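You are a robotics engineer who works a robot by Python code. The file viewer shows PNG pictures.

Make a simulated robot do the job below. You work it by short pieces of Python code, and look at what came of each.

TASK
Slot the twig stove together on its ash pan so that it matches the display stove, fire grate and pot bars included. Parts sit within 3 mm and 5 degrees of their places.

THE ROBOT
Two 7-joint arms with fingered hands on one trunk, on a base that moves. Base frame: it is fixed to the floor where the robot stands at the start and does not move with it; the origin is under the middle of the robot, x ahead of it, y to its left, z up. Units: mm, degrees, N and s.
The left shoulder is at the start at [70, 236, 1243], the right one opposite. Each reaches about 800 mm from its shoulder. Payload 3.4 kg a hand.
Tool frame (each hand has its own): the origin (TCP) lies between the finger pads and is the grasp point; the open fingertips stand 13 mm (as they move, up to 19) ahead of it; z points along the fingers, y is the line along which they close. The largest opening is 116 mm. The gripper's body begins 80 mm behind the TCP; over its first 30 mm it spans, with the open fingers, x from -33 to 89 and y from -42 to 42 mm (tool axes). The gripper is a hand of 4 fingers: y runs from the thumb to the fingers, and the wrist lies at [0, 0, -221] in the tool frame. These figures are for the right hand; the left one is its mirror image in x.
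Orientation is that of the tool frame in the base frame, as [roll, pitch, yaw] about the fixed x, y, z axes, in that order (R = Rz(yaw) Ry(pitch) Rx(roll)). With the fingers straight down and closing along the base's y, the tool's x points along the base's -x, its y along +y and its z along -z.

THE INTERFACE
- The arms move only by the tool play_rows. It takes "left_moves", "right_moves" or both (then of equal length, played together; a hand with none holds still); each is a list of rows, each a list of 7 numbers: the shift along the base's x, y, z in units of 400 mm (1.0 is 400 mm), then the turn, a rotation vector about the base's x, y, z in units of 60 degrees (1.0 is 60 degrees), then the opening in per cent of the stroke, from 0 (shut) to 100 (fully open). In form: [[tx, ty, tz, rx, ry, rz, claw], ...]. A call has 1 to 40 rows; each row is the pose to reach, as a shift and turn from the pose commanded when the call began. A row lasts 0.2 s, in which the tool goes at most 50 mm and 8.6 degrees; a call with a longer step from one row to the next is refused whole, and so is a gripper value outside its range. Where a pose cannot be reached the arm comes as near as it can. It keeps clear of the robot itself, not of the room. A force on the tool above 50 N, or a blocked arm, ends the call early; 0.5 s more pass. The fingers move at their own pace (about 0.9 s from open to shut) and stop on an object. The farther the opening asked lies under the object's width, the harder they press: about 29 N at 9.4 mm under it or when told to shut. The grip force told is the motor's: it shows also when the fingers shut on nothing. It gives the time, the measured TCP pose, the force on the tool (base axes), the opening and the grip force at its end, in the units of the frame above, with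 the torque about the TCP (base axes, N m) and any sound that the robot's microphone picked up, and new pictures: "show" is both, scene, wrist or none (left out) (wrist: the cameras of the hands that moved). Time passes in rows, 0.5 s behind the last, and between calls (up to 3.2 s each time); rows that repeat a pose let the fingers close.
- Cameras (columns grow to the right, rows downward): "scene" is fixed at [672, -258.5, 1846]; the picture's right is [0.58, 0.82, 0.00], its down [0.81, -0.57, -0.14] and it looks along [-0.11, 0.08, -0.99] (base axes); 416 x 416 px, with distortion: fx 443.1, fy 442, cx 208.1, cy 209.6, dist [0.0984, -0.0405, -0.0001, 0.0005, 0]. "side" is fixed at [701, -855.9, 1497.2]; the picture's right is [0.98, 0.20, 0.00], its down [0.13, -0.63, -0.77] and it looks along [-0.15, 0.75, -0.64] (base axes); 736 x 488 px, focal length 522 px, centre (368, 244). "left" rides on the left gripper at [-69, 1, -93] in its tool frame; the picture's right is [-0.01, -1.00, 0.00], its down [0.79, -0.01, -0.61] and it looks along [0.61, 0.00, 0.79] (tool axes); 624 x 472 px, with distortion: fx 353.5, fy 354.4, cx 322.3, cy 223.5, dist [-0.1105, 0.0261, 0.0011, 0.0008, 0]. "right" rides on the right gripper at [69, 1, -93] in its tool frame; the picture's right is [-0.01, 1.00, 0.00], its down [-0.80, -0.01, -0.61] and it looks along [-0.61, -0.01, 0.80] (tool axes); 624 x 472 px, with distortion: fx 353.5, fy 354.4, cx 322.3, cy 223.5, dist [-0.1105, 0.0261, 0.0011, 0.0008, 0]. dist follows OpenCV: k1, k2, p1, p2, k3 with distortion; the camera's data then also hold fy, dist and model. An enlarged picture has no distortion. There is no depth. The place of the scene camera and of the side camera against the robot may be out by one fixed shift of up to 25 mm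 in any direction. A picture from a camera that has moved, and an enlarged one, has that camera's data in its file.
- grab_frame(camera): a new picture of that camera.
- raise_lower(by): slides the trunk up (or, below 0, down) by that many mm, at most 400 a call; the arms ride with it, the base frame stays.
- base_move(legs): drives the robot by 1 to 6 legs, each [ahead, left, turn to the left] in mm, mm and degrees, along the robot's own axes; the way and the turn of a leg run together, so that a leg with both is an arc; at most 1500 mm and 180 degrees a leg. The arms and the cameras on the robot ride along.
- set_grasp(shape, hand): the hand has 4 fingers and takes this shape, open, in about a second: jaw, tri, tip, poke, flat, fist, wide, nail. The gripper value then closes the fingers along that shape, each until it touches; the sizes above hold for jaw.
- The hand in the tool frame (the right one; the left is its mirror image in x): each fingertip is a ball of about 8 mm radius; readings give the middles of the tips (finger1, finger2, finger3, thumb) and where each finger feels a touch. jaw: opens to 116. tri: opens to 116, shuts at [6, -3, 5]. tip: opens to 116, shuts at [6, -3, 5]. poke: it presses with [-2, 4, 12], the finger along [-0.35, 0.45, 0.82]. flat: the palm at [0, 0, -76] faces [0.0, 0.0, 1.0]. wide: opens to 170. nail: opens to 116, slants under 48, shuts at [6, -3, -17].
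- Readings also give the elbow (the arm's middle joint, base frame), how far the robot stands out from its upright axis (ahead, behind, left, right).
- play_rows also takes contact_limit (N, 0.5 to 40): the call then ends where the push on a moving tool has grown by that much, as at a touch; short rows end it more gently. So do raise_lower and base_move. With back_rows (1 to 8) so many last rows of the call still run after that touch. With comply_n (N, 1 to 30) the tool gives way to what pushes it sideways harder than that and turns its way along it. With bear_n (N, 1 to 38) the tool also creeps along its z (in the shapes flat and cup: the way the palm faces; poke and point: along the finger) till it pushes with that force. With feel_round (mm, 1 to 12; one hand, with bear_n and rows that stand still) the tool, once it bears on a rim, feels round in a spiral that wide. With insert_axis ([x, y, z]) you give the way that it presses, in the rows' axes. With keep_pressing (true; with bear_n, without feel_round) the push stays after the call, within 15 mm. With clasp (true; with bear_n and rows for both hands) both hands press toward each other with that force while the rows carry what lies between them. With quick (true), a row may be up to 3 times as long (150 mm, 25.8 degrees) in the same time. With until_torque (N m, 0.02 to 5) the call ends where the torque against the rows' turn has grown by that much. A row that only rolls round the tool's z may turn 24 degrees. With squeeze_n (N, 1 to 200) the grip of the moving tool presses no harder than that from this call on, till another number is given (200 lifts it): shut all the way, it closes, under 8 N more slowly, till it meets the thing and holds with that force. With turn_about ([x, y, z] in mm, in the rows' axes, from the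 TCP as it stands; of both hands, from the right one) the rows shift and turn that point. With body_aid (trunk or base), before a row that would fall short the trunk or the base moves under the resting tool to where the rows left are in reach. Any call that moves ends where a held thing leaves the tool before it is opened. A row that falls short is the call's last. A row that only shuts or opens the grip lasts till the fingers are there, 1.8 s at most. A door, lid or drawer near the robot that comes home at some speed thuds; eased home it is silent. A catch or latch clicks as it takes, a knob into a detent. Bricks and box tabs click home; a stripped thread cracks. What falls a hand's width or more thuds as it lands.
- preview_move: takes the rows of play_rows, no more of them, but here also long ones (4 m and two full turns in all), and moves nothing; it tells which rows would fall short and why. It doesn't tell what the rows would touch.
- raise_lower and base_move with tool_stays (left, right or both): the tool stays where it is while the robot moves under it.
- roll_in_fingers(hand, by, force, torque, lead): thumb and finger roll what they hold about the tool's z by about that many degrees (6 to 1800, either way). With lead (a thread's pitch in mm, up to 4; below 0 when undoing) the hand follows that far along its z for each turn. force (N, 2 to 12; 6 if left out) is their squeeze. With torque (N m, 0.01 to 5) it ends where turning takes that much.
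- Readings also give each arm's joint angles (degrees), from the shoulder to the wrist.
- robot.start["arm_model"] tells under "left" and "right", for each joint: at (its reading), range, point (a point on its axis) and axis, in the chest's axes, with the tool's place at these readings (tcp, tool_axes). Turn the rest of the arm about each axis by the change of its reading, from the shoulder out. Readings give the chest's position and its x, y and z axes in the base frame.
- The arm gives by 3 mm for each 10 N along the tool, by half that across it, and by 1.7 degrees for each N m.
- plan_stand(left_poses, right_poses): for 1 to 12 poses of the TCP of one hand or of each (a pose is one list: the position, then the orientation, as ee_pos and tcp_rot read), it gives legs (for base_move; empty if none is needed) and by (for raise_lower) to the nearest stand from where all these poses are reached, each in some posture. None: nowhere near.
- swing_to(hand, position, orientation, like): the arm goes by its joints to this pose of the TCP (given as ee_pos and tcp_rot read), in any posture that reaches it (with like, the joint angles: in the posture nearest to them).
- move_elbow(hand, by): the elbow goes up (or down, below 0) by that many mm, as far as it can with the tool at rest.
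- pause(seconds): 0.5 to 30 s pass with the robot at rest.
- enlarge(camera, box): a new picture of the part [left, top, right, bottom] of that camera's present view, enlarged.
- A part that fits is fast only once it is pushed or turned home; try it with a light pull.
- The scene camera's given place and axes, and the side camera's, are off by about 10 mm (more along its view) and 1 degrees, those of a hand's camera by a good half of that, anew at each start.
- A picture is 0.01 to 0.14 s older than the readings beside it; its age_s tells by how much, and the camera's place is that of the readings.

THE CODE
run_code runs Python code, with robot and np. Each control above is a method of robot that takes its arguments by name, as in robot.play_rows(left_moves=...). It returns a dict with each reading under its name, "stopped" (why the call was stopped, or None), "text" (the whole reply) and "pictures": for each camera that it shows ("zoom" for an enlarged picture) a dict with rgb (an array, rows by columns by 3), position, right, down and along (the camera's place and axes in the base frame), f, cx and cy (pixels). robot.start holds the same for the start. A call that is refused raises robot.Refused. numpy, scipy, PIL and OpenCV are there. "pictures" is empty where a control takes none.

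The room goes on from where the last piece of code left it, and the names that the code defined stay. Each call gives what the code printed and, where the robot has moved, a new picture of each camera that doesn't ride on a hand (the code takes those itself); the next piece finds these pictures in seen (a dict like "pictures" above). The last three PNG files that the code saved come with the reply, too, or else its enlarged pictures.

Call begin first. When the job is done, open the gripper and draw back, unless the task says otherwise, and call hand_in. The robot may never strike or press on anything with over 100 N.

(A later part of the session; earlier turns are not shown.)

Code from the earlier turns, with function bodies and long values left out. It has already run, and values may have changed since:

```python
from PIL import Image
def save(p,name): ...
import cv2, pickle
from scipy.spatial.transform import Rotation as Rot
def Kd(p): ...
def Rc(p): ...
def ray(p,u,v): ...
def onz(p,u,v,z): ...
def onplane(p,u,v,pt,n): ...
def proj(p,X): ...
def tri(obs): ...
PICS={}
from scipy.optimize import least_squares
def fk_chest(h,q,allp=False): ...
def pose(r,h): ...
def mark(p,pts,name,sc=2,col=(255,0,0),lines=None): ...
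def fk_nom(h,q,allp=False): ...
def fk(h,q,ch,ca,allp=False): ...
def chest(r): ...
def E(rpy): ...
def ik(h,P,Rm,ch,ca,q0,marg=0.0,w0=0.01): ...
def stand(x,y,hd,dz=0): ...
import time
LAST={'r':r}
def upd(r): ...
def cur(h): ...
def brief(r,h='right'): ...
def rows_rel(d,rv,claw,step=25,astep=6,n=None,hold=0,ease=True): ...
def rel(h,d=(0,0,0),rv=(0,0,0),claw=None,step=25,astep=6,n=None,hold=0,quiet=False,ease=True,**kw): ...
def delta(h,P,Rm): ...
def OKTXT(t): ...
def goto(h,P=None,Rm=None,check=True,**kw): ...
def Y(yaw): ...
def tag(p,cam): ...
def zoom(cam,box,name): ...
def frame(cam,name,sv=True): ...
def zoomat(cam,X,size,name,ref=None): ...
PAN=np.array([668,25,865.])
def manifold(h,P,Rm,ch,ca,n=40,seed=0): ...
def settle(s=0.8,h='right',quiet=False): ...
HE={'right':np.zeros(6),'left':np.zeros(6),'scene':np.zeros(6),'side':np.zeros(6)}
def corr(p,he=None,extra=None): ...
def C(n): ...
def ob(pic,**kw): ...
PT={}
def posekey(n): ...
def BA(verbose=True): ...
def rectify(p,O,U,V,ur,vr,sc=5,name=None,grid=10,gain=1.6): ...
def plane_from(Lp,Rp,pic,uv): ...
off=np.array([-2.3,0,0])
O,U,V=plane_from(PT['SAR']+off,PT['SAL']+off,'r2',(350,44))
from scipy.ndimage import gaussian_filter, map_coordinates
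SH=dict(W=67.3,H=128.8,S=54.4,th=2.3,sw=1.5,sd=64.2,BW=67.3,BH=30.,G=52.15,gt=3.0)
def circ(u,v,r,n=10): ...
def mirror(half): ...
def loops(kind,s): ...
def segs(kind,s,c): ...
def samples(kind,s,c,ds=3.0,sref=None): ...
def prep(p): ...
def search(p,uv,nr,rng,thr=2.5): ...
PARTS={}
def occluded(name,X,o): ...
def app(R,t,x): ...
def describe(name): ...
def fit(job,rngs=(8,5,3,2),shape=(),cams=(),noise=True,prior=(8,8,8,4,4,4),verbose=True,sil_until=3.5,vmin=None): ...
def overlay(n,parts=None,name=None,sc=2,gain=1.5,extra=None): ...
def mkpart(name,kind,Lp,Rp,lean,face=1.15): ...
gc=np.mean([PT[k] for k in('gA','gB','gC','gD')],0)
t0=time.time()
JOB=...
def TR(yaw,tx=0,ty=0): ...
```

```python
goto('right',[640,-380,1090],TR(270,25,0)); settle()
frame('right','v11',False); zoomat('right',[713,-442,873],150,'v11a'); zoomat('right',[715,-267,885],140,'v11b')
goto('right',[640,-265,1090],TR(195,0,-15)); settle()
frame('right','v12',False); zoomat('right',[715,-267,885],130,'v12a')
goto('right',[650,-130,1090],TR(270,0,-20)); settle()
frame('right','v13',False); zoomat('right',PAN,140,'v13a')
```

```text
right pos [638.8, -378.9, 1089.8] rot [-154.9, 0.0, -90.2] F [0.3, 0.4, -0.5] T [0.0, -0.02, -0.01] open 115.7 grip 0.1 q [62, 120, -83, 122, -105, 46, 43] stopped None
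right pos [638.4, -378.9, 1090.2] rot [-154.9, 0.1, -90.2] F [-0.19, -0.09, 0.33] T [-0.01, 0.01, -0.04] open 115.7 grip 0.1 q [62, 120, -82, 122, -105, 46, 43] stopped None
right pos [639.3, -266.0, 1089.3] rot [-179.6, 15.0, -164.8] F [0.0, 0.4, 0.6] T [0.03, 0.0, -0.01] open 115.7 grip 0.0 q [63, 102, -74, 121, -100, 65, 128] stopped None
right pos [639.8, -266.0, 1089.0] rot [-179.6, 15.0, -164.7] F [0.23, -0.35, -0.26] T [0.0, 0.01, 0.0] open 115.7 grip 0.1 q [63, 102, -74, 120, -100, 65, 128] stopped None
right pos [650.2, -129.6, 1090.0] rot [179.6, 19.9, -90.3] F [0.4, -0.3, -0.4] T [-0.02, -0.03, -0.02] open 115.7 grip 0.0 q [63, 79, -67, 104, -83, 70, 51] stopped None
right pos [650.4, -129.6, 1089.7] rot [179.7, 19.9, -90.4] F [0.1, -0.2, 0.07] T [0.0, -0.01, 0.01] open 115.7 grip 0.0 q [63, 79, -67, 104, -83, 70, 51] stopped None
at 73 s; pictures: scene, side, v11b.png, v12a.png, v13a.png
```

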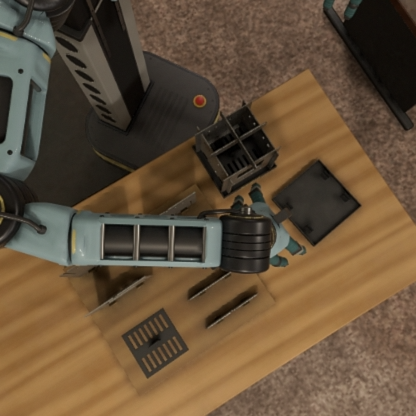

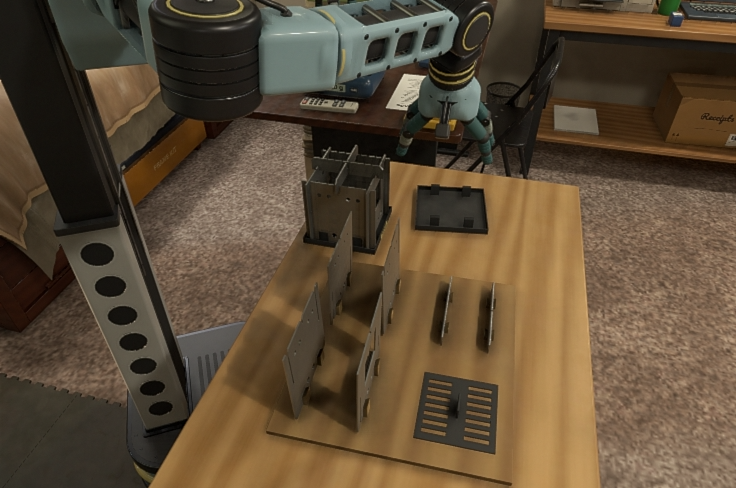

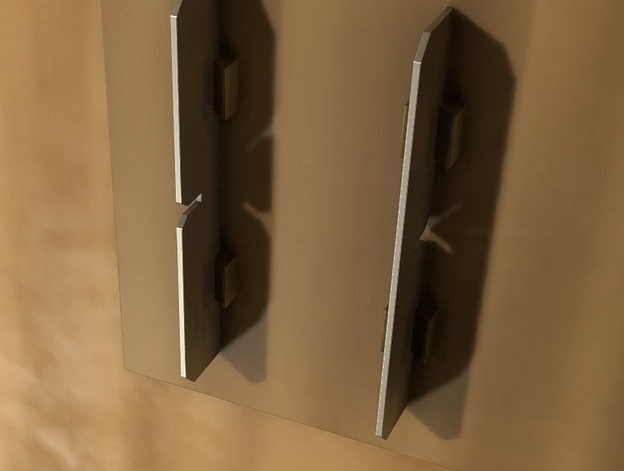

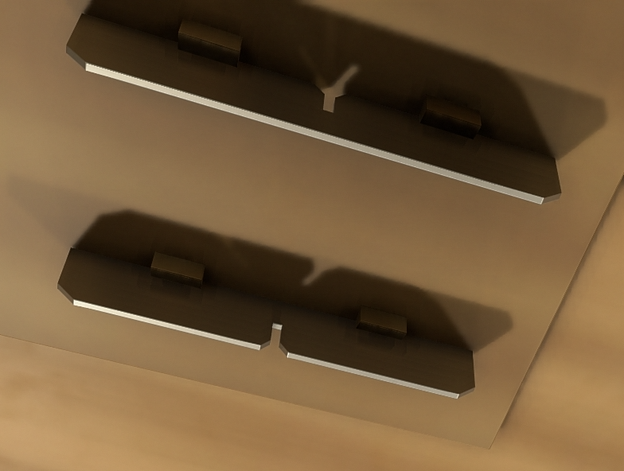

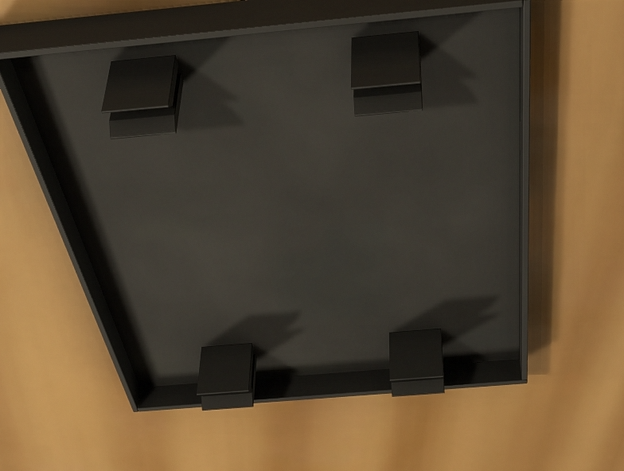

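```python
bUR=tri([(C('v12a'),86,68),(C('v10b'),391,74),(C('v11b'),416,62),(C('v5a'),365,73)]); bUL=tri([(C('v12a'),542,201),(C('v10b'),380,408),(C('v11b'),379,435),(C('v5a'),408,405)])
bLR=tri([(C('v12a'),74,303),(C('v10b'),184,69),(C('v11b'),173,15),(C('v5a'),164,70)]); bLL=tri([(C('v12a'),458,396),(C('v10b'),185,403),(C('v11b'),183,377),(C('v5a'),246,404)])
print(bUR,bUL,bLR,bLL)
SH['BH']=float(bUR[0][2]-869.7); SH['BW']=float(np.linalg.norm(bUR[0]-bUL[0])/2+5); print(SH)
mkpart('BU','barU',bUL[0],bUR[0],0,0); mkpart('BL','barL',bLL[0],bLR[0],0,0)
JOB['GR']+=['v10a','v11a']; JOB['PAN']+=['v13a']; JOB['BU']=['v12a','v10b','v11b','v5a']; JOB['BL']=['v12a','v10b','v11b','v5a']
fit(JOB,rngs=(8,5,3,2),shape=('W','H','S','th','G','gt','BW','BH'),cams=('right',))
for k,x in zip(*LAST['x']): print(np.array(k[1:]),x)
overlay('v12a',['BU','BL']); overlay('v10a',['GR'])
```

```text
(array([ 680.79, -326.56,  892.55]), [0.8, 3.1, 3.2, 1.7]) (array([ 683.72, -202.66,  891.8 ]), [0.7, 2.7, 3.3, 1.7]) (array([ 750.36, -328.19,  892.67]), [0.8, 2.8, 3.1, 1.7]) (array([ 753.43, -204.35,  892.31]), [0.7, 2.0, 2.8, 1.6])
{'W': np.float64(67.18422380554732), 'H': np.float64(128.2418782946561), 'S': np.float64(54.335923943362964), 'th': np.float64(2.019242916500259), 'sw': 1.5, 'sd': 64.2, 'BW': 66.96905076417713, 'BH': 22.84835607231605, 'G': np.float64(51.955885989284226), 'gt': 3.0}
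right [ 4.99 -0.41  9.04 -0.24 -0.19  0.38] sd [0.32 0.57 0.64 0.05 0.06 0.06]
{'W': np.float64(67.23), 'H': np.float64(128.46), 'S': np.float64(54.37), 'th': np.float64(2.01), 'G': np.float64(52.14), 'gt': np.float64(0.26), 'BW': np.float64(67.58), 'BH': np.float64(21.72)}
SB bottom [ 593.64 -264.82  861.93] top [ 590.33 -264.45  990.35] yaw -91.27 lean(to +n) -1.48 roll(u up) 0.13
    sd [0.24 0.27 0.91 0.1  0.06 0.08] [('v6a', 253, 0.08), ('v5b', 313, 0.11), ('v9b', 259, 0.14)]
FR bottom [ 589.66 -434.11  863.06] top [ 592.23 -434.2   991.5 ] yaw -91.30 lean(to +n) 1.14 roll(u up) -0.02
    sd [0.24 0.24 0.89 0.06 0.06 0.08] [('v7a', 375, 0.15), ('v8b', 385, 0.13), ('v9a', 434, 0.14), ('v7c', 143, 0.24)]
SA bottom [ 505.59 -432.19  863.19] top [ 502.17 -432.17  991.61] yaw -91.32 lean(to +n) -1.52 roll(u up) -0.03
    sd [0.28 0.32 0.91 0.08 0.08 0.09] [('v7c', 197, 0.09), ('v9a', 319, 0.09), ('v7a', 109, 0.09), ('v8b', 182, 0.33)]
BK bottom [ 509.3  -262.73  862.71] top [ 511.96 -262.65  991.14] yaw -91.39 lean(to +n) 1.19 roll(u up) 0.06
    sd [0.27 0.34 0.95 0.11 0.08 0.08] [('v5b', 300, 0.19), ('v9b', 309, 0.23), ('v6', 133, 0.38)]
GR bottom [ 713.06 -441.96  865.23] top [ 713.06 -441.96  865.23] yaw -1.28 lean(to +n) -0.44 roll(u up) -0.21
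    sd [0.27 0.29 0.96 0.2  0.18 0.09] [('v7b', 170, 0.08), ('v8a', 204, 0.16), ('v10a', 66, 1.14), ('v11a', 69, 0.11)]
PAN bottom [667.79  28.92 860.55] top [667.79  28.92 860.55] yaw 5.45 lean(to +n) 0.14 roll(u up) 0.12
    sd [0.3  0.32 0.83 0.13 0.12 0.09] [('v1b', 94, 0.08), ('v2a', 141, 0.09), ('v3a', 140, 0.27), ('v4a', 141, 0.27), ('v13a', 126, 0.39)]
BU bottom [ 682.69 -266.24  863.39] top [ 683.67 -266.25  885.09] yaw -91.34 lean(to +n) 2.61 roll(u up) 0.04
    sd [0.3  0.4  1.02 0.23 0.26 0.1 ] [('v12a', 143, 0.23), ('v10b', 152, 0.32), ('v11b', 150, 0.15), ('v5a', 154, 0.18)]
BL bottom [ 752.3  -268.36  865.78] top [ 750.87 -267.54  887.44] yaw -91.81 lean(to +n) -3.81 roll(u up) 2.04
    sd [0.41 0.43 1.12 0.28 0.32 0.14] [('v12a', 94, 1.14), ('v10b', 116, 0.21), ('v11b', 72, 0.79), ('v5a', 95, 0.84)]
[ 488.4 -162.6 1241.2] [ 0.1  -0.18  0.05 -0.05 -0.04 -0.02]
[ 533.5 -587.9 1181.8] [-0.03  0.62  0.11  0.09  0.03  0.04]
[ 548.9    9.8 1181.8] [ 0.17  0.27 -0.43  0.03 -0.03 -0.02]
[ 551.6 -286.9 1161.2] [-0.28 -0.28 -0.08 -0.07  0.06  0.  ]
[ 597.2 -448.9 1173.3] [-0.57 -0.04  0.07  0.    0.1   0.07]
[ 600.2 -368.6 1252.8] [ 0.2   0.    0.09  0.01 -0.02 -0.03]
[ 648.7 -226.4 1153.3] [-0.11 -0.46  0.38 -0.09  0.   -0.01]
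[ 656.8 -539.2 1172.9] [ 0.33 -0.38  0.27 -0.01 -0.07  0.02]
[ 673.1 -178.9 1179.2] [-0.04 -0.21  0.18 -0.05  0.02 -0.01]
[ 701.6 -417.7 1192.3] [-0.06  0.05  0.23  0.03  0.01 -0.02]
[ 769.3   24.8 1183.2] [ 0.07  0.32 -0.41  0.03 -0.01 -0.01]
[ 788.1 -441.9 1160.5] [ 0.19 -0.11 -0.36 -0.02 -0.04 -0.02]
[ 788.9 -240.3 1162.2] [ 0.06  0.39 -0.07  0.1  -0.02  0.01]
at 73 s; pictures: o_v12a.png, o_v10a.png
```

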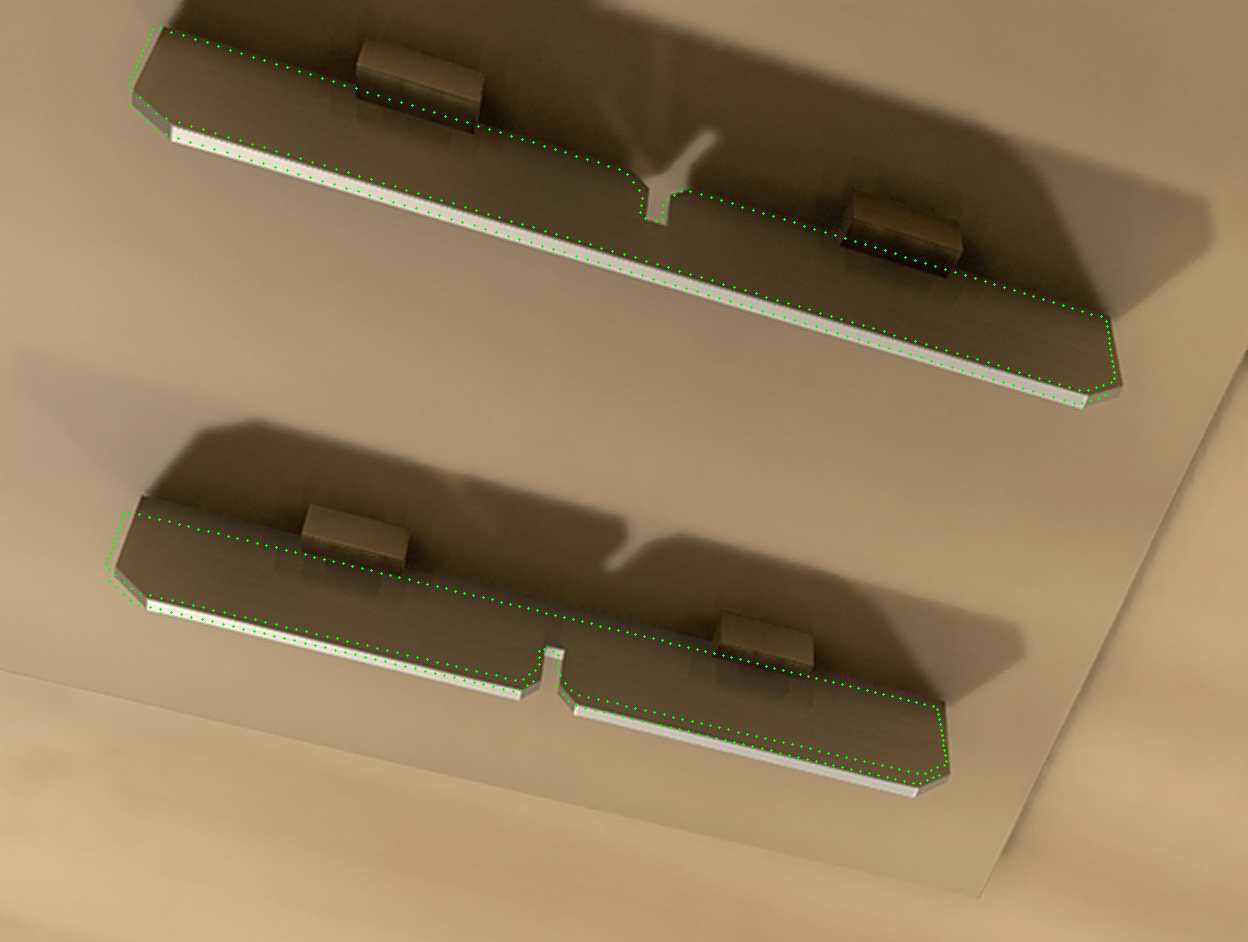

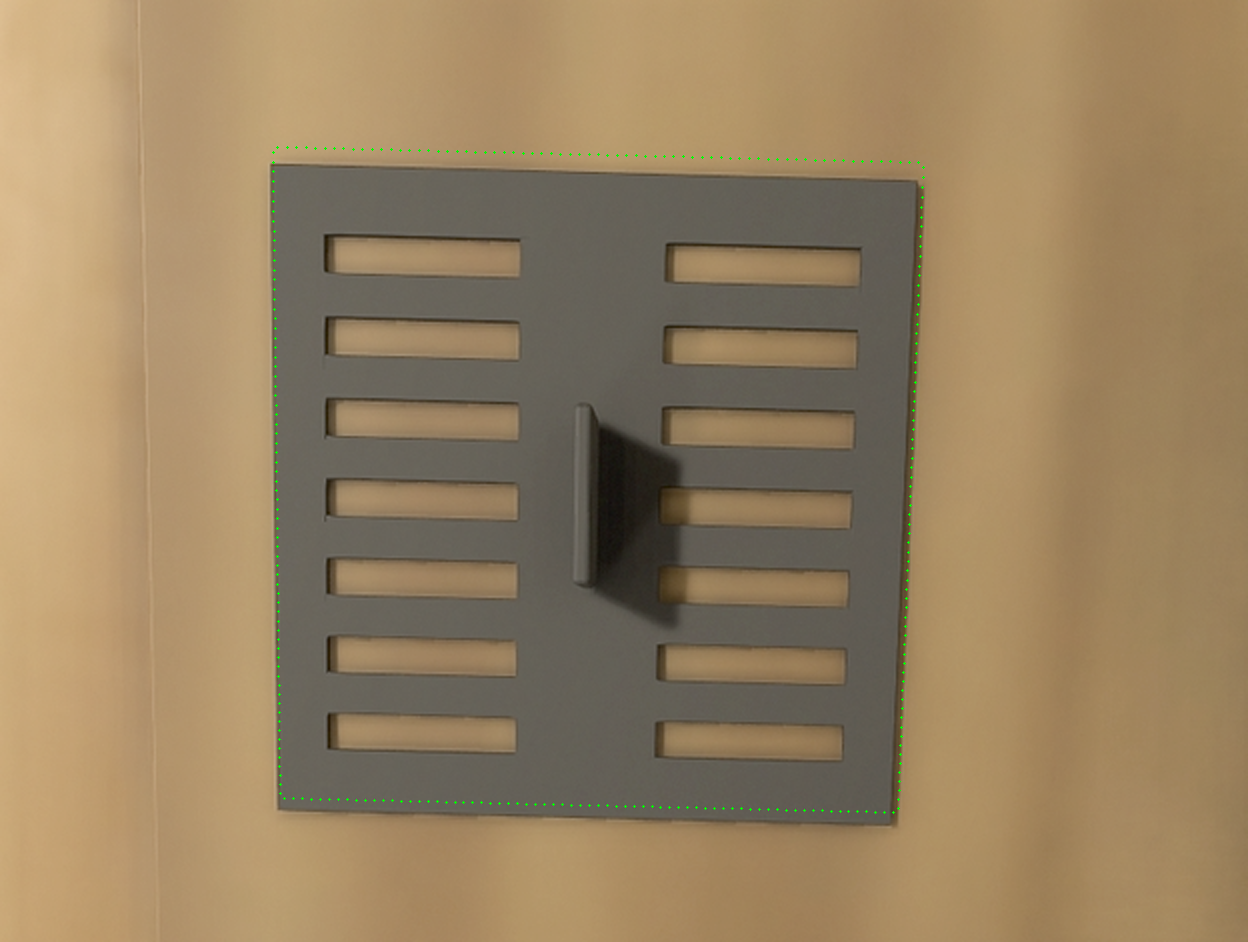

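```python
ob('v12a',bUR=(86,68),bUL=(542,201),bLR=(74,303),bLL=(458,396))
ob('v10b',bUR=(391,74),bUL=(380,408),bLR=(184,69),bLL=(185,403))
ob('v11b',bUR=(416,62),bUL=(379,435),bLR=(173,15),bLL=(183,377))
ob('v5a',bUR=(365,73),bUL=(408,405),bLR=(164,70),bLL=(246,404))
ob('v10a',gB=(135.5,82),gA=(458.5,90.5),gC=(139,404.5),gD=(445.5,411.5),hR=(291,203),hL=(290,292))
ob('v13a',pC=(134,411.5),pD=(527,382.5))
BA()
```

```text
right [ 5.22 -2.16  9.97 -0.26 -0.12  0.38] sd [0.67 0.81 0.83 0.11 0.13 0.1 ]
BKL [ 514.12 -195.43  988.07] [0.64 0.79 1.25]
BKR [ 510.94 -330.59  987.55] [0.72 0.56 1.66]
FRL [ 595.21 -367.35  988.31] [0.48 0.56 1.11]
FRR [ 591.37 -501.76  987.68] [0.48 0.5  1.12]
SAL [ 503.38 -364.62  987.46] [0.57 0.7  1.11]
SAR [ 501.18 -500.4   987.25] [0.68 0.73 1.19]
SBL [ 592.85 -196.98  987.44] [0.55 0.53 1.12]
SBR [ 589.84 -331.26  987.77] [0.49 0.56 1.08]
bLL [ 755.27 -205.53  882.43] [0.73 0.78 1.47]
bLR [ 752.3  -330.    882.77] [0.58 0.4  1.43]
bUL [ 685.1  -203.95  882.41] [0.54 0.76 1.4 ]
bUR [ 682.24 -328.33  883.07] [0.39 0.39 1.35]
gA [ 660.49 -493.    860.47] [0.42 0.47 1.31]
gB [ 765.4  -495.39  861.07] [0.47 0.52 1.42]
gC [ 767.69 -391.    862.1 ] [0.45 0.5  1.5 ]
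gD [ 663.21 -388.52  861.57] [0.39 0.47 1.39]
hL [ 714.42 -428.22  880.11] [0.37 0.43 1.36]
hR [ 713.92 -455.36  880.12] [0.38 0.44 1.35]
pA [604.21 -49.87 859.79] [0.38 0.38 1.26]
pB [745.17 -36.18 859.5 ] [0.47 0.43 1.3 ]
pC [731.59 105.44 859.39] [0.48 0.65 1.37]
pD [590.34  91.95 859.22] [0.45 0.56 1.33]
v10a rms 0.44 max 0.9 hL
v10b rms 0.47 max 1.0 bLR
v11b rms 0.45 max 0.9 bLR
v12a rms 0.31 max 0.5 bLR
v13a rms 0.24 max 0.4 pC
v1b rms 0.43 max 0.7 pA
v2a rms 0.39 max 0.6 pB
v3a rms 0.59 max 1.0 pD
v4a rms 0.44 max 0.9 pD
v5a rms 0.51 max 0.8 bUR
v5b rms 0.4 max 0.6 SBL
v6 rms 0.55 max 0.8 BKR
v6a rms 0.28 max 0.4 SBR
v7a rms 0.61 max 1.1 FRR
v7b rms 0.47 max 0.9 gA
v7c rms 1.11 max 1.9 SAR
v8a rms 0.3 max 0.6 gA
v8b rms 0.9 max 1.2 FRL
v9a rms 1.33 max 2.8 SAR
v9b rms 0.38 max 0.6 BKL
[ 488.4 -162.6 1241.2] [ 0.07  0.1   0.06  0.04 -0.01 -0.02]
[ 533.5 -587.9 1181.8] [ 0.09  0.47  0.09  0.08  0.01 -0.  ]
[ 548.9    9.8 1181.8] [ 0.07  0.12 -0.    0.03 -0.03  0.02]
[ 551.6 -286.9 1161.2] [-0.3  -0.22 -0.22 -0.06  0.07  0.01]
[ 597.2 -448.9 1173.3] [-0.01  0.12  0.15  0.02  0.   -0.  ]
[ 600.2 -368.6 1252.8] [ 0.14  0.1   0.13  0.03 -0.04 -0.04]
[ 648.7 -226.4 1153.3] [-0.05 -0.13  0.   -0.04  0.01 -0.  ]
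[ 656.8 -539.2 1172.9] [-0.03 -0.13  0.21 -0.03 -0.01  0.02]
[ 673.1 -178.9 1179.2] [-0.09 -0.03 -0.1  -0.    0.02  0.01]
[ 701.6 -417.7 1192.3] [-0.06 -0.23 -0.18 -0.04  0.03 -0.01]
[ 769.3   24.8 1183.2] [ 0.03  0.11  0.13  0.03 -0.02  0.  ]
[ 788.1 -441.9 1160.5] [ 0.24 -0.58 -0.17 -0.13 -0.05  0.03]
[ 788.9 -240.3 1162.2] [-0.09  0.23 -0.07  0.05  0.01  0.  ]
at 73 s; pictures: none, as the robot has not moved
```

```python
SH.update(gt=2.0,BH=23.5,BW=67.2,G=52.1)
mkpart('SB','side',PT['SBL'],PT['SBR'],-.026,1); mkpart('FR','front',PT['FRL'],PT['FRR'],.02,1); mkpart('SA','side',PT['SAL'],PT['SAR'],-.027,1); mkpart('BK','back',PT['BKL'],PT['BKR'],.02,1)
gc=np.mean([PT[k] for k in('gA','gB','gC','gD')],0); PARTS['GR']=('grate',E([0,0,-1.25]),gc-[0,0,2])
PARTS['PAN']=('pan',E([0,0,5.47]),np.mean([PT['p'+k] for k in'ABCD'],0))
mkpart('BU','barU',PT['bUL'],PT['bUR'],0,0); mkpart('BL','barL',PT['bLL'],PT['bLR'],0,0)
fit(JOB,rngs=(5,3,2),shape=('W','H','S','th','G','gt','BW','BH'),cams=('right',))
overlay('v12a',['BU','BL'])
zoom('side',[400,170,505,240],'dp'); zoom('scene',[265,150,370,255],'sp')
zoom('side',[395,355,515,465],'dg'); zoom('scene',[110,297,200,387],'sg')
```

```text
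right [ 4.92 -2.88 10.66 -0.24 -0.18  0.45] sd [0.32 0.47 0.55 0.05 0.06 0.06]
{'W': np.float64(67.52), 'H': np.float64(128.9), 'S': np.float64(54.6), 'th': np.float64(2.0), 'G': np.float64(52.24), 'gt': np.float64(2.76), 'BW': np.float64(67.73), 'BH': np.float64(25.73)}
SB bottom [ 593.81 -265.18  858.01] top [ 590.42 -264.84  986.86] yaw -91.24 lean(to +n) -1.51 roll(u up) 0.12
    sd [0.23 0.27 0.79 0.09 0.06 0.08] [('v6a', 256, 0.08), ('v5b', 313, 0.11), ('v9b', 260, 0.16)]
FR bottom [ 590.2  -434.38  858.82] top [ 592.58 -434.53  987.7 ] yaw -91.25 lean(to +n) 1.06 roll(u up) -0.04
    sd [0.24 0.24 0.75 0.06 0.06 0.08] [('v7a', 378, 0.2), ('v8b', 387, 0.15), ('v9a', 434, 0.17), ('v7c', 152, 0.23)]
SA bottom [ 505.73 -432.54  858.91] top [ 502.13 -432.57  987.76] yaw -91.29 lean(to +n) -1.60 roll(u up) -0.05
    sd [0.29 0.31 0.77 0.08 0.08 0.09] [('v7c', 196, 0.1), ('v9a', 319, 0.08), ('v7a', 109, 0.09), ('v8b', 185, 0.36)]
BK bottom [ 509.27 -263.22  858.8 ] top [ 511.87 -263.11  987.67] yaw -91.32 lean(to +n) 1.15 roll(u up) 0.07
    sd [0.27 0.33 0.83 0.11 0.07 0.08] [('v5b', 303, 0.12), ('v9b', 311, 0.23), ('v6', 138, 0.42)]
GR bottom [ 714.11 -442.02  859.  ] top [ 714.11 -442.02  859.  ] yaw -1.25 lean(to +n) -0.03 roll(u up) -0.14
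    sd [0.27 0.27 0.88 0.18 0.17 0.08] [('v7b', 168, 0.14), ('v8a', 204, 0.12), ('v10a', 136, 0.35), ('v11a', 69, 0.27)]
PAN bottom [667.95  28.07 857.98] top [667.95  28.07 857.98] yaw 5.51 lean(to +n) 0.13 roll(u up) 0.16
    sd [0.3  0.32 0.7  0.14 0.13 0.09] [('v1b', 94, 0.08), ('v2a', 141, 0.08), ('v3a', 141, 0.39), ('v4a', 141, 0.47), ('v13a', 126, 0.24)]
BU bottom [ 683.41 -266.79  857.87] top [ 683.52 -266.69  883.6 ] yaw -91.34 lean(to +n) 0.25 roll(u up) 0.23
    sd [0.27 0.36 0.88 0.22 0.18 0.09] [('v12a', 135, 0.21), ('v10b', 151, 0.3), ('v11b', 146, 0.1), ('v5a', 155, 0.15)]
BL bottom [ 753.18 -268.39  857.87] top [ 753.26 -268.3   883.6 ] yaw -91.35 lean(to +n) 0.17 roll(u up) 0.20
    sd [0.35 0.36 0.93 0.19 0.26 0.11] [('v12a', 140, 0.16), ('v10b', 154, 0.2), ('v11b', 128, 0.25), ('v5a', 145, 0.08)]
at 73 s; pictures: sp.png, dg.png, sg.png
```

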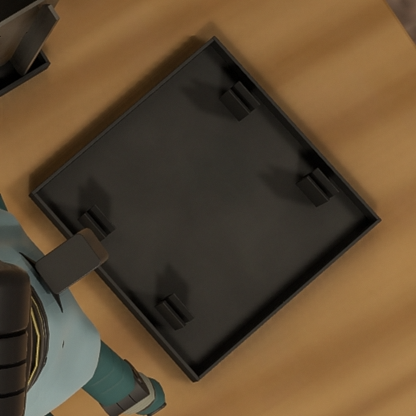

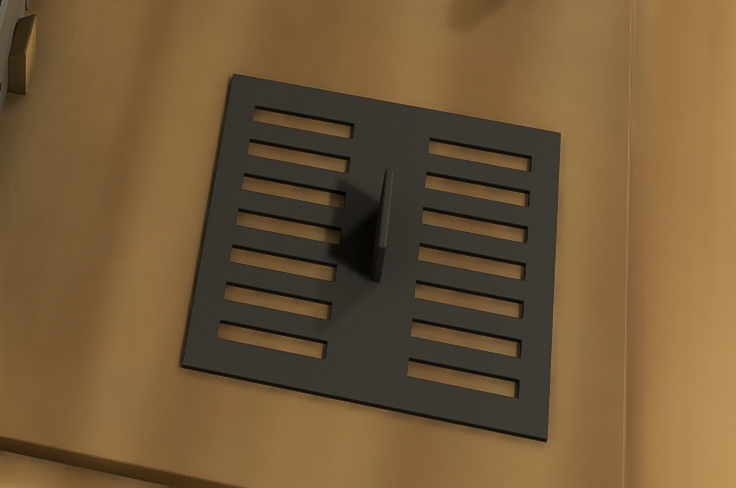

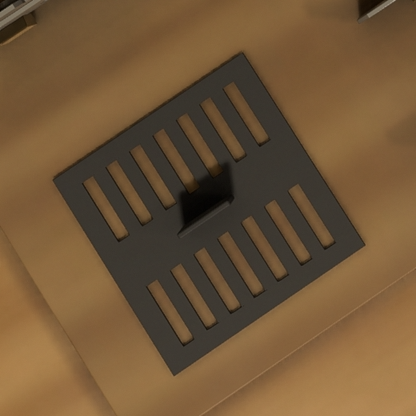

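```python
zoom('side',[265,275,415,435],'dw1'); zoom('side',[300,205,430,340],'dw2'); zoom('side',[400,170,505,240],'dp')
```

```text
at 73 s; pictures: dw1.png, dw2.png, dp.png
```

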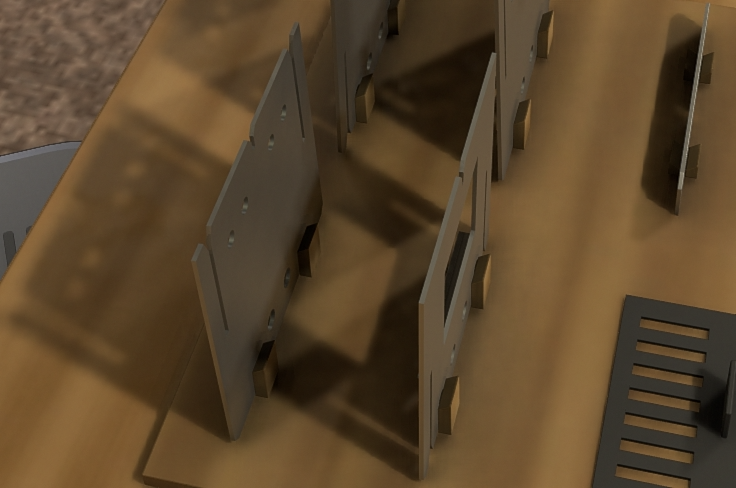

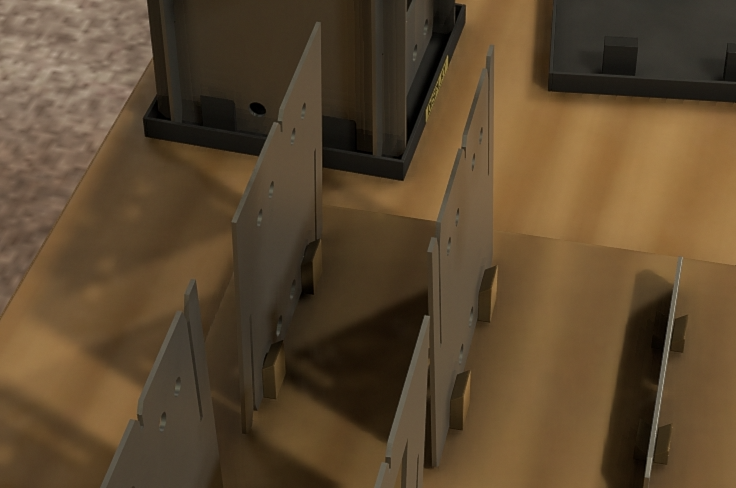

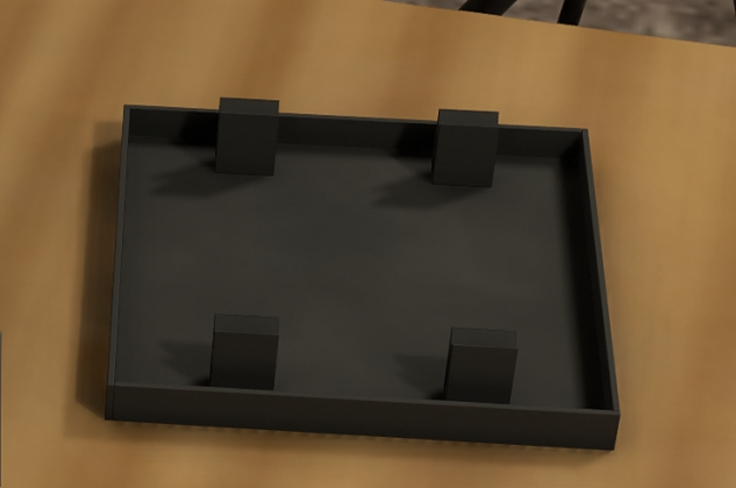

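```python
ob('dp',pA=(107.5,385),pB=(619.5,412.5),pC=(588,128.5),pD=(123.5,104.5),c1=(219.5,97.5),c2=(498.5,111.5),c3=(214,332),c4=(517.5,348),pBb=(614,450),f1=(274.5,175),f2=(432,184.5))
ob('v13a',c1=(443.5,392),c2=(202,409.5),c3=(422.5,83),c4=(102,111),f1=(389.5,330.5),f2=(251.5,343.5))
ob('v2a',c1=(415,395),c2=(187,396.5),c3=(427.5,101),c4=(148,101.5),f1=(366,343.5),f2=(238,344))
ob('sp',pA=(29.5,194),pB=(195,382),pC=(381.5,220.5),pD=(213.5,36.5))
ob('dg',gD=(233,74),gC=(560.5,133),gB=(547.5,438),gA=(182.5,365))
ob('sg',gA=(54,180),gD=(243,52),gC=(365,245),gB=(174.5,375.5))
ob('dw1',SAR=(198,259),FRR=(425,304),FRL=(496,53),SAL=(300,22))
ob('dw2',BKR=(238,222),BKL=(321,22),SBR=(434,252),SBL=(495,45))
BA()
Rp,tp=PARTS['PAN'][1:]
Rp=E([0,0,5.49])
for k in('c1','c2','c3','c4','f1','f2'): print(k,(PT[k]-tp)@Rp)
print(onplane(C('dp'),614,450,PT['pB'],Rp[:,1]))
```

```text
right [ 5.01 -1.86  9.73 -0.3  -0.16  0.34] sd [0.56 0.73 0.73 0.1  0.1  0.07]
scene [ -5.88 -11.59  -7.52  -0.16   0.39   0.27] sd [8.48 9.2  1.98 0.53 0.47 0.1 ]
side [-23.45   0.75   8.1    0.29   0.21  -0.2 ] sd [1.42 1.44 1.46 0.09 0.09 0.11]
BKL [ 513.91 -195.2   987.74] [0.5  0.76 1.15]
BKR [ 511.05 -330.58  987.92] [0.5  0.49 1.14]
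FRL [ 594.77 -366.92  987.93] [0.43 0.52 1.02]
FRR [ 591.22 -501.86  987.6 ] [0.43 0.47 1.01]
SAL [ 503.34 -364.23  987.3 ] [0.53 0.6  1.03]
SAR [ 501.03 -499.74  987.68] [0.55 0.61 1.06]
SBL [ 592.72 -196.84  987.25] [0.41 0.52 1.03]
SBR [ 589.63 -331.52  987.55] [0.39 0.49 1.  ]
bLL [ 755.18 -205.52  882.61] [0.62 0.76 1.42]
bLR [ 752.17 -329.98  882.98] [0.55 0.39 1.37]
bUL [ 685.01 -203.93  882.64] [0.44 0.72 1.34]
bUR [ 682.1  -328.32  883.37] [0.36 0.37 1.26]
c1 [620.51  80.47 873.37] [0.44 1.55 1.7 ]
c2 [703.62  88.46 873.67] [0.44 1.48 1.65]
c3 [631.33 -34.3  871.24] [0.34 0.69 1.26]
c4 [715.1  -27.66 872.91] [0.35 0.66 1.25]
f1 [638.99  75.51 850.45] [0.43 1.46 1.68]
f2 [687.04  81.51 849.43] [0.43 1.36 1.64]
gA [ 660.21 -493.3   859.28] [0.39 0.45 1.12]
gB [ 765.54 -495.71  859.91] [0.44 0.46 1.16]
gC [ 767.99 -390.6   859.86] [0.39 0.44 1.21]
gD [ 662.74 -388.04  859.38] [0.35 0.44 1.17]
hL [ 714.36 -428.16  878.86] [0.37 0.42 1.26]
hR [ 713.85 -455.44  878.96] [0.38 0.42 1.25]
pA [604.07 -49.94 860.3 ] [0.32 0.35 1.05]
pB [744.74 -36.35 860.79] [0.35 0.37 1.09]
pC [731.55 105.33 859.77] [0.42 0.53 1.2 ]
pD [590.27  91.94 859.45] [0.4  0.51 1.18]
dg rms 0.36 max 0.6 gD
dp rms 0.55 max 1.6 pB
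dw1 rms 1.01 max 2.1 SAR
dw2 rms 0.4 max 0.9 SBR
sg rms 0.47 max 1.0 gD
sp rms 0.6 max 1.4 pB
v10a rms 0.47 max 1.0 hL
v10b rms 0.5 max 1.0 bLR
v11b rms 0.47 max 0.9 bLR
v12a rms 0.28 max 0.4 bLR
v13a rms 0.64 max 1.4 f1
v1b rms 0.5 max 1.1 pA
v2a rms 0.54 max 0.9 pA
v3a rms 0.63 max 1.2 pD
v4a rms 0.73 max 1.7 pB
v5a rms 0.53 max 0.9 bUR
v5b rms 0.43 max 0.9 SBL
v6 rms 0.51 max 0.8 BKR
v6a rms 0.22 max 0.4 SBL
v7a rms 0.49 max 0.8 FRR
v7b rms 0.51 max 0.8 gA
v7c rms 0.36 max 0.7 SAR
v8a rms 0.41 max 0.7 gA
v8b rms 1.09 max 1.5 FRR
v9a rms 1.91 max 5.1 SAR
v9b rms 0.57 max 0.9 SBR
[ 488.4 -162.6 1241.2] [0.04 0.18 0.01 0.06 0.01 0.  ]
[ 533.5 -587.9 1181.8] [ 0.19  0.39  0.16  0.06 -0.03 -0.03]
[ 548.9    9.8 1181.8] [-0.01  0.15 -0.07  0.03 -0.01  0.03]
[ 551.6 -286.9 1161.2] [-0.32 -0.21 -0.2  -0.06  0.07  0.01]
[ 597.2 -448.9 1173.3] [-0.05  0.14  0.17  0.03  0.01 -0.  ]
[ 600.2 -368.6 1252.8] [ 0.12  0.07  0.22  0.04 -0.04 -0.02]
[ 648.7 -226.4 1153.3] [-0.13 -0.19  0.   -0.03  0.01  0.02]
[ 656.8 -539.2 1172.9] [ 0.03 -0.25  0.24 -0.09 -0.05  0.01]
[ 673.1 -178.9 1179.2] [-0.03  0.09 -0.08  0.01  0.02 -0.  ]
[ 701.6 -417.7 1192.3] [-0.02 -0.21 -0.17 -0.04  0.02 -0.  ]
[ 769.3   24.8 1183.2] [ 0.04  0.23  0.18  0.05 -0.   -0.02]
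[ 788.1 -441.9 1160.5] [ 0.21 -0.67 -0.34 -0.15 -0.04 -0.  ]
[ 788.9 -240.3 1162.2] [-0.07  0.11 -0.1   0.03  0.01  0.  ]
c1 [-42.21  56.7   15.39]
c2 [41.28 56.7  15.7 ]
c3 [-42.42 -58.58  13.26]
c4 [ 41.6  -59.99  14.93]
f1 [-24.29  49.99  -7.52]
f2 [24.11 51.36 -8.55]
[745.06 -36.32 847.97]
at 73 s; pictures: none, as the robot has not moved
```

```python
JOB['GR']+=['dg','sg']; JOB['PAN']+=['dp','sp']; JOB['SA']+=['dw1']; JOB['FR']+=['dw1']; JOB['SB']+=['dw2']; JOB['BK']+=['dw2']
fit(JOB,rngs=(5,3,2),shape=('W','H','S','th','G','gt','BW','BH'),cams=('right','side','scene'))
goto('right',[620,-430,1080],Y(268.7),quiet=True)
r=rel('right',claw=0,n=3,hold=3); print(r['right_fingertips'])
r=settle(); p=frame('right','f0')
T,A=cur('right'); tips=[T+A@np.array(f) for f in r['right_fingertips']]
mark(C('f0'),tips,'a.png')
zoomat('side',T+[0,0,60],220,'b')
```

```text
right [ 4.97 -2.37 10.63 -0.21 -0.16  0.4 ] sd [0.28 0.46 0.53 0.05 0.05 0.05]
side [-21.08   0.83  11.65   0.29   0.32  -0.28] sd [0.63 0.81 0.79 0.04 0.04 0.05]
scene [-31.35   1.51  -4.63  -0.81  -0.98   0.54] sd [5.29 5.58 1.33 0.32 0.29 0.07]
{'W': np.float64(67.49), 'H': np.float64(128.87), 'S': np.float64(54.57), 'th': np.float64(2.0), 'G': np.float64(52.36), 'gt': np.float64(0.07), 'BW': np.float64(67.69), 'BH': np.float64(25.77)}
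SB bottom [ 593.82 -265.03  858.7 ] top [ 590.44 -264.69  987.52] yaw -91.31 lean(to +n) -1.50 roll(u up) 0.12
    sd [0.19 0.25 0.73 0.09 0.05 0.05] [('v6a', 255, 0.13), ('v5b', 314, 0.14), ('v9b', 261, 0.14), ('dw2', 294, 0.21)]
FR bottom [ 590.01 -433.95  859.36] top [ 592.52 -434.07  988.2 ] yaw -91.32 lean(to +n) 1.12 roll(u up) -0.02
    sd [0.23 0.23 0.71 0.06 0.05 0.05] [('v7a', 381, 0.17), ('v8b', 387, 0.17), ('v9a', 435, 0.15), ('v7c', 152, 0.2), ('dw1', 424, 0.22)]
SA bottom [ 505.64 -432.01  859.51] top [ 502.17 -431.97  988.33] yaw -91.33 lean(to +n) -1.54 roll(u up) -0.02
    sd [0.27 0.27 0.73 0.08 0.07 0.06] [('v7c', 196, 0.11), ('v9a', 318, 0.09), ('v7a', 109, 0.09), ('v8b', 187, 0.35), ('dw1', 295, 0.12)]
BK bottom [ 509.43 -262.95  859.18] top [ 512.03 -262.85  988.03] yaw -91.36 lean(to +n) 1.16 roll(u up) 0.07
    sd [0.24 0.28 0.75 0.1  0.06 0.05] [('v5b', 303, 0.14), ('v9b', 311, 0.25), ('v6', 138, 0.43), ('dw2', 280, 0.22)]
GR bottom [ 713.94 -441.83  861.34] top [ 713.94 -441.83  861.34] yaw -1.31 lean(to +n) -0.05 roll(u up) -0.10
    sd [0.25 0.24 0.7  0.12 0.13 0.06] [('v7b', 168, 0.18), ('v8a', 204, 0.16), ('v10a', 136, 0.29), ('v11a', 69, 0.11), ('dg', 170, 0.17), ('sg', 204, 0.19)]
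PAN bottom [667.88  28.03 857.54] top [667.88  28.03 857.54] yaw 5.51 lean(to +n) -0.06 roll(u up) -0.03
    sd [0.28 0.32 0.68 0.14 0.1  0.07] [('v1b', 94, 0.07), ('v2a', 136, 0.55), ('v3a', 140, 0.14), ('v4a', 140, 0.1), ('v13a', 125, 0.64), ('dp', 92, 0.07), ('sp', 141, 0.24)]
BU bottom [ 683.41 -266.7   858.25] top [ 683.51 -266.6   884.02] yaw -91.40 lean(to +n) 0.23 roll(u up) 0.22
    sd [0.23 0.35 0.83 0.21 0.18 0.08] [('v12a', 134, 0.21), ('v10b', 150, 0.28), ('v11b', 147, 0.09), ('v5a', 156, 0.12)]
BL bottom [ 753.11 -268.37  858.31] top [ 753.16 -268.29  884.08] yaw -91.40 lean(to +n) 0.11 roll(u up) 0.17
    sd [0.32 0.35 0.88 0.19 0.26 0.1 ] [('v12a', 139, 0.17), ('v10b', 152, 0.18), ('v11b', 131, 0.26), ('v5a', 145, 0.07)]
right pos [619.4, -430.8, 1081.0] rot [180.0, 0.4, -91.1] F [-0.04, -0.09, 0.12] T [0.0, 0.01, 0.0] open 0.1 grip 28.7 q [62, 111, -78, 100, -82, 73, 20] stopped None
[[19.6, 7.1, 4.9], [-18.7, 4.9, 3.9], [-19.0, -5.1, 4.7], [18.6, -1.2, 3.1]]
right pos [619.4, -430.8, 1081.0] rot [180.0, 0.4, -91.1] F [-0.27, 0.16, -0.34] T [0.01, 0.0, 0.03] open 0.1 grip 29.2 q [62, 111, -78, 100, -82, 73, 20] stopped None
at 83 s; pictures: scene, side, f0.png, a.png, b.png
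```

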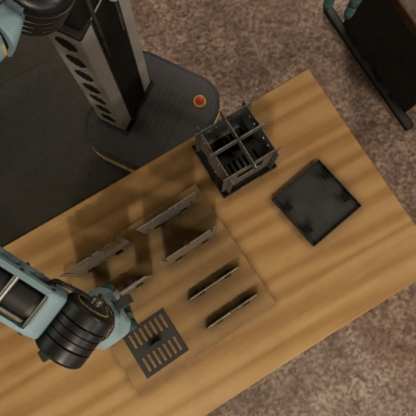

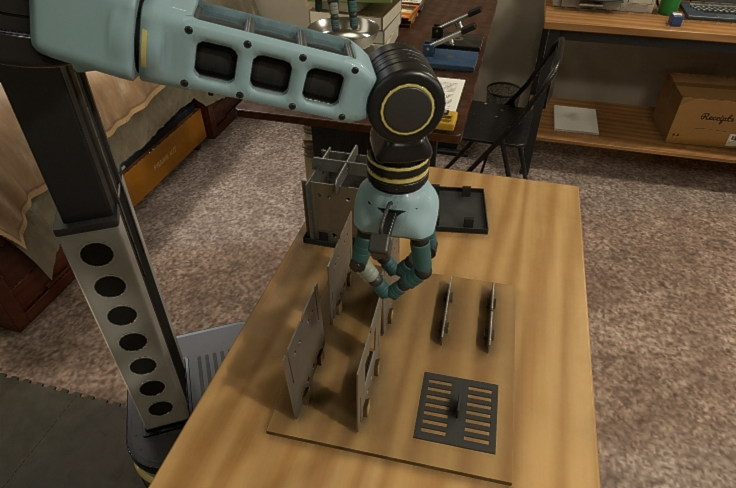

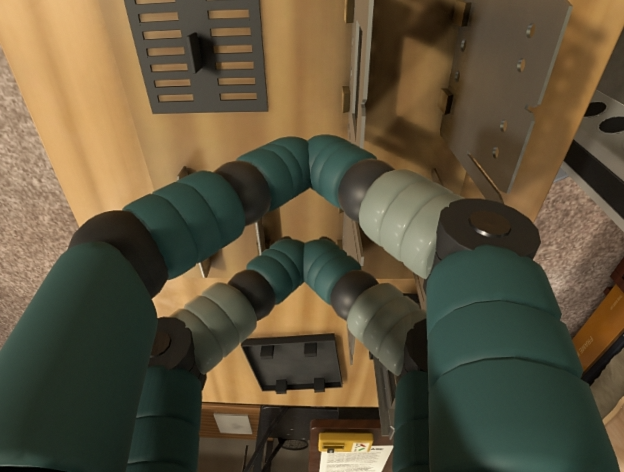

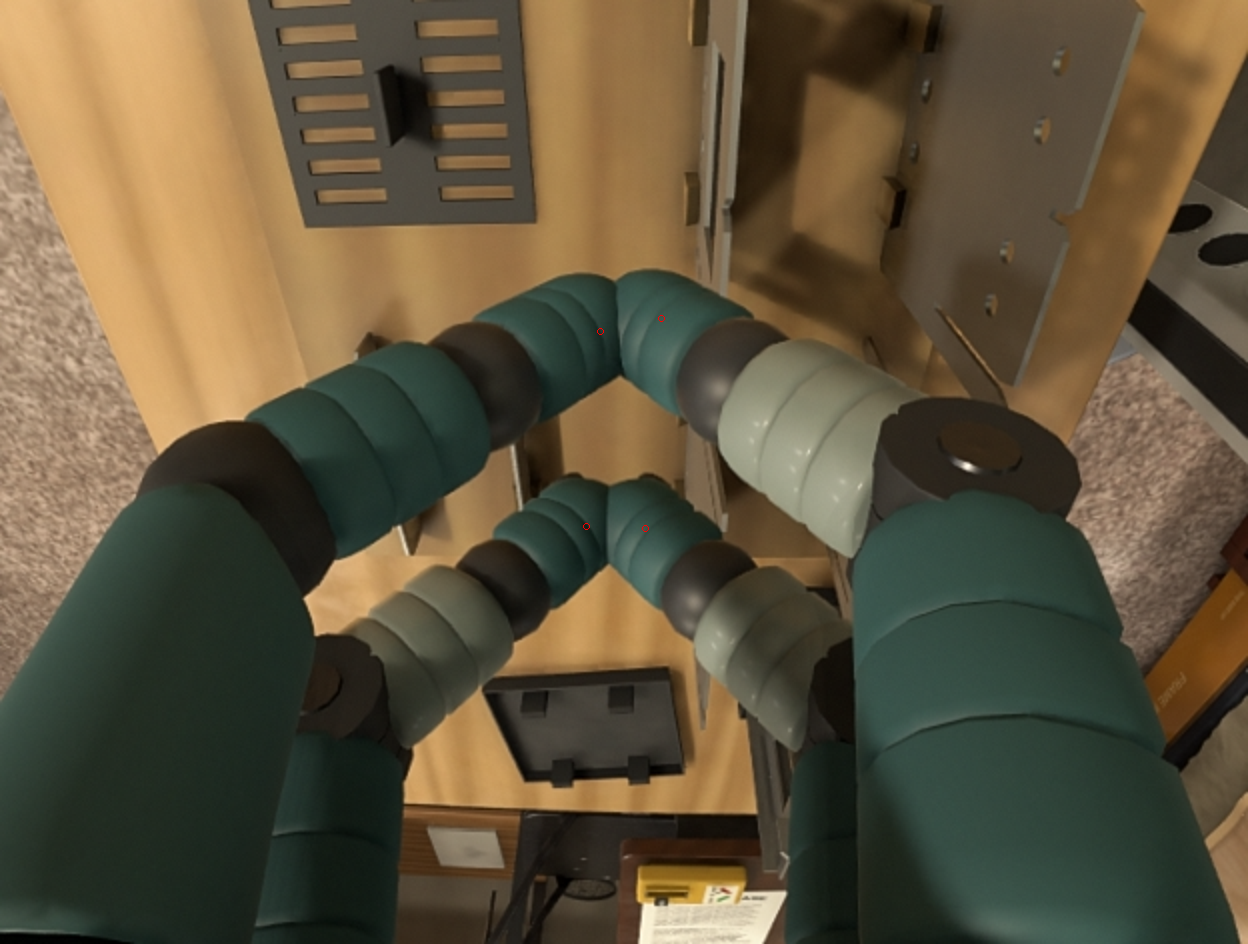

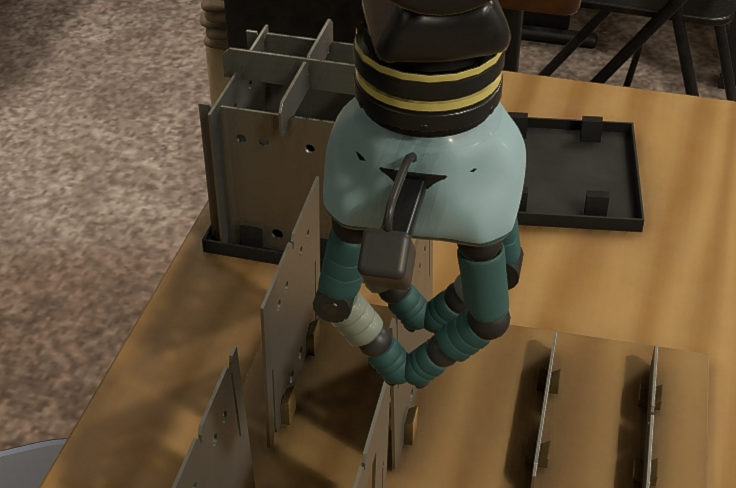

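```python
SH['gt']=2.0; k,R_,t_=PARTS['GR']; PARTS['GR']=(k,R_,t_-[0,0,1.9])
def fine(h,P,Rm,tol=0.5,n=2,**kw):
    for i in range(n):
        settle(0.5,h,True); d,rv=delta(h,P,Rm)
        if np.linalg.norm(d)<tol and np.linalg.norm(rv)<0.25: break
        rel(h,d,rv,n=2,hold=1,quiet=True,**kw)
    else: settle(0.5,h,True)
    brief(LAST['r'],h)
def gpose(name,depth):
    kind,R,t=PARTS[name]; Hh=SH['BH'] if kind.startswith('bar') else SH['H']
    return t+np.array([0,0,Hh-depth]),np.degrees(np.arctan2(R[1,0],R[0,0]))%360
G,yw=gpose('SB',9); print(G,yw)
goto('right',G+[0,0,50],Y(yw),claw=30,quiet=True); fine('right',G+[0,0,50],Y(yw))
goto('right',G,Y(yw),step=10,contact_limit=5,quiet=True); fine('right',G,Y(yw))
frame('right','g1'); overlay('g1',['SB'],'a.png')
```

```text
[ 593.82 -265.03  978.57] 268.6920114440572
right pos [595.1, -266.7, 1027.7] rot [179.7, 0.1, -91.4] F [0.44, -0.24, 0.09] T [-0.02, 0.0, -0.01] open 35.5 grip 0.0 q [56, 95, -74, 115, -95, 71, 53] stopped None
right pos [593.0, -264.5, 977.2] rot [179.9, 0.0, -91.0] F [-0.13, 0.18, 0.09] T [-0.01, 0.01, 0.02] open 35.5 grip 0.1 q [51, 90, -77, 112, -100, 64, 54] stopped None
at 94 s; pictures: scene, side, g1.png, a.png
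```

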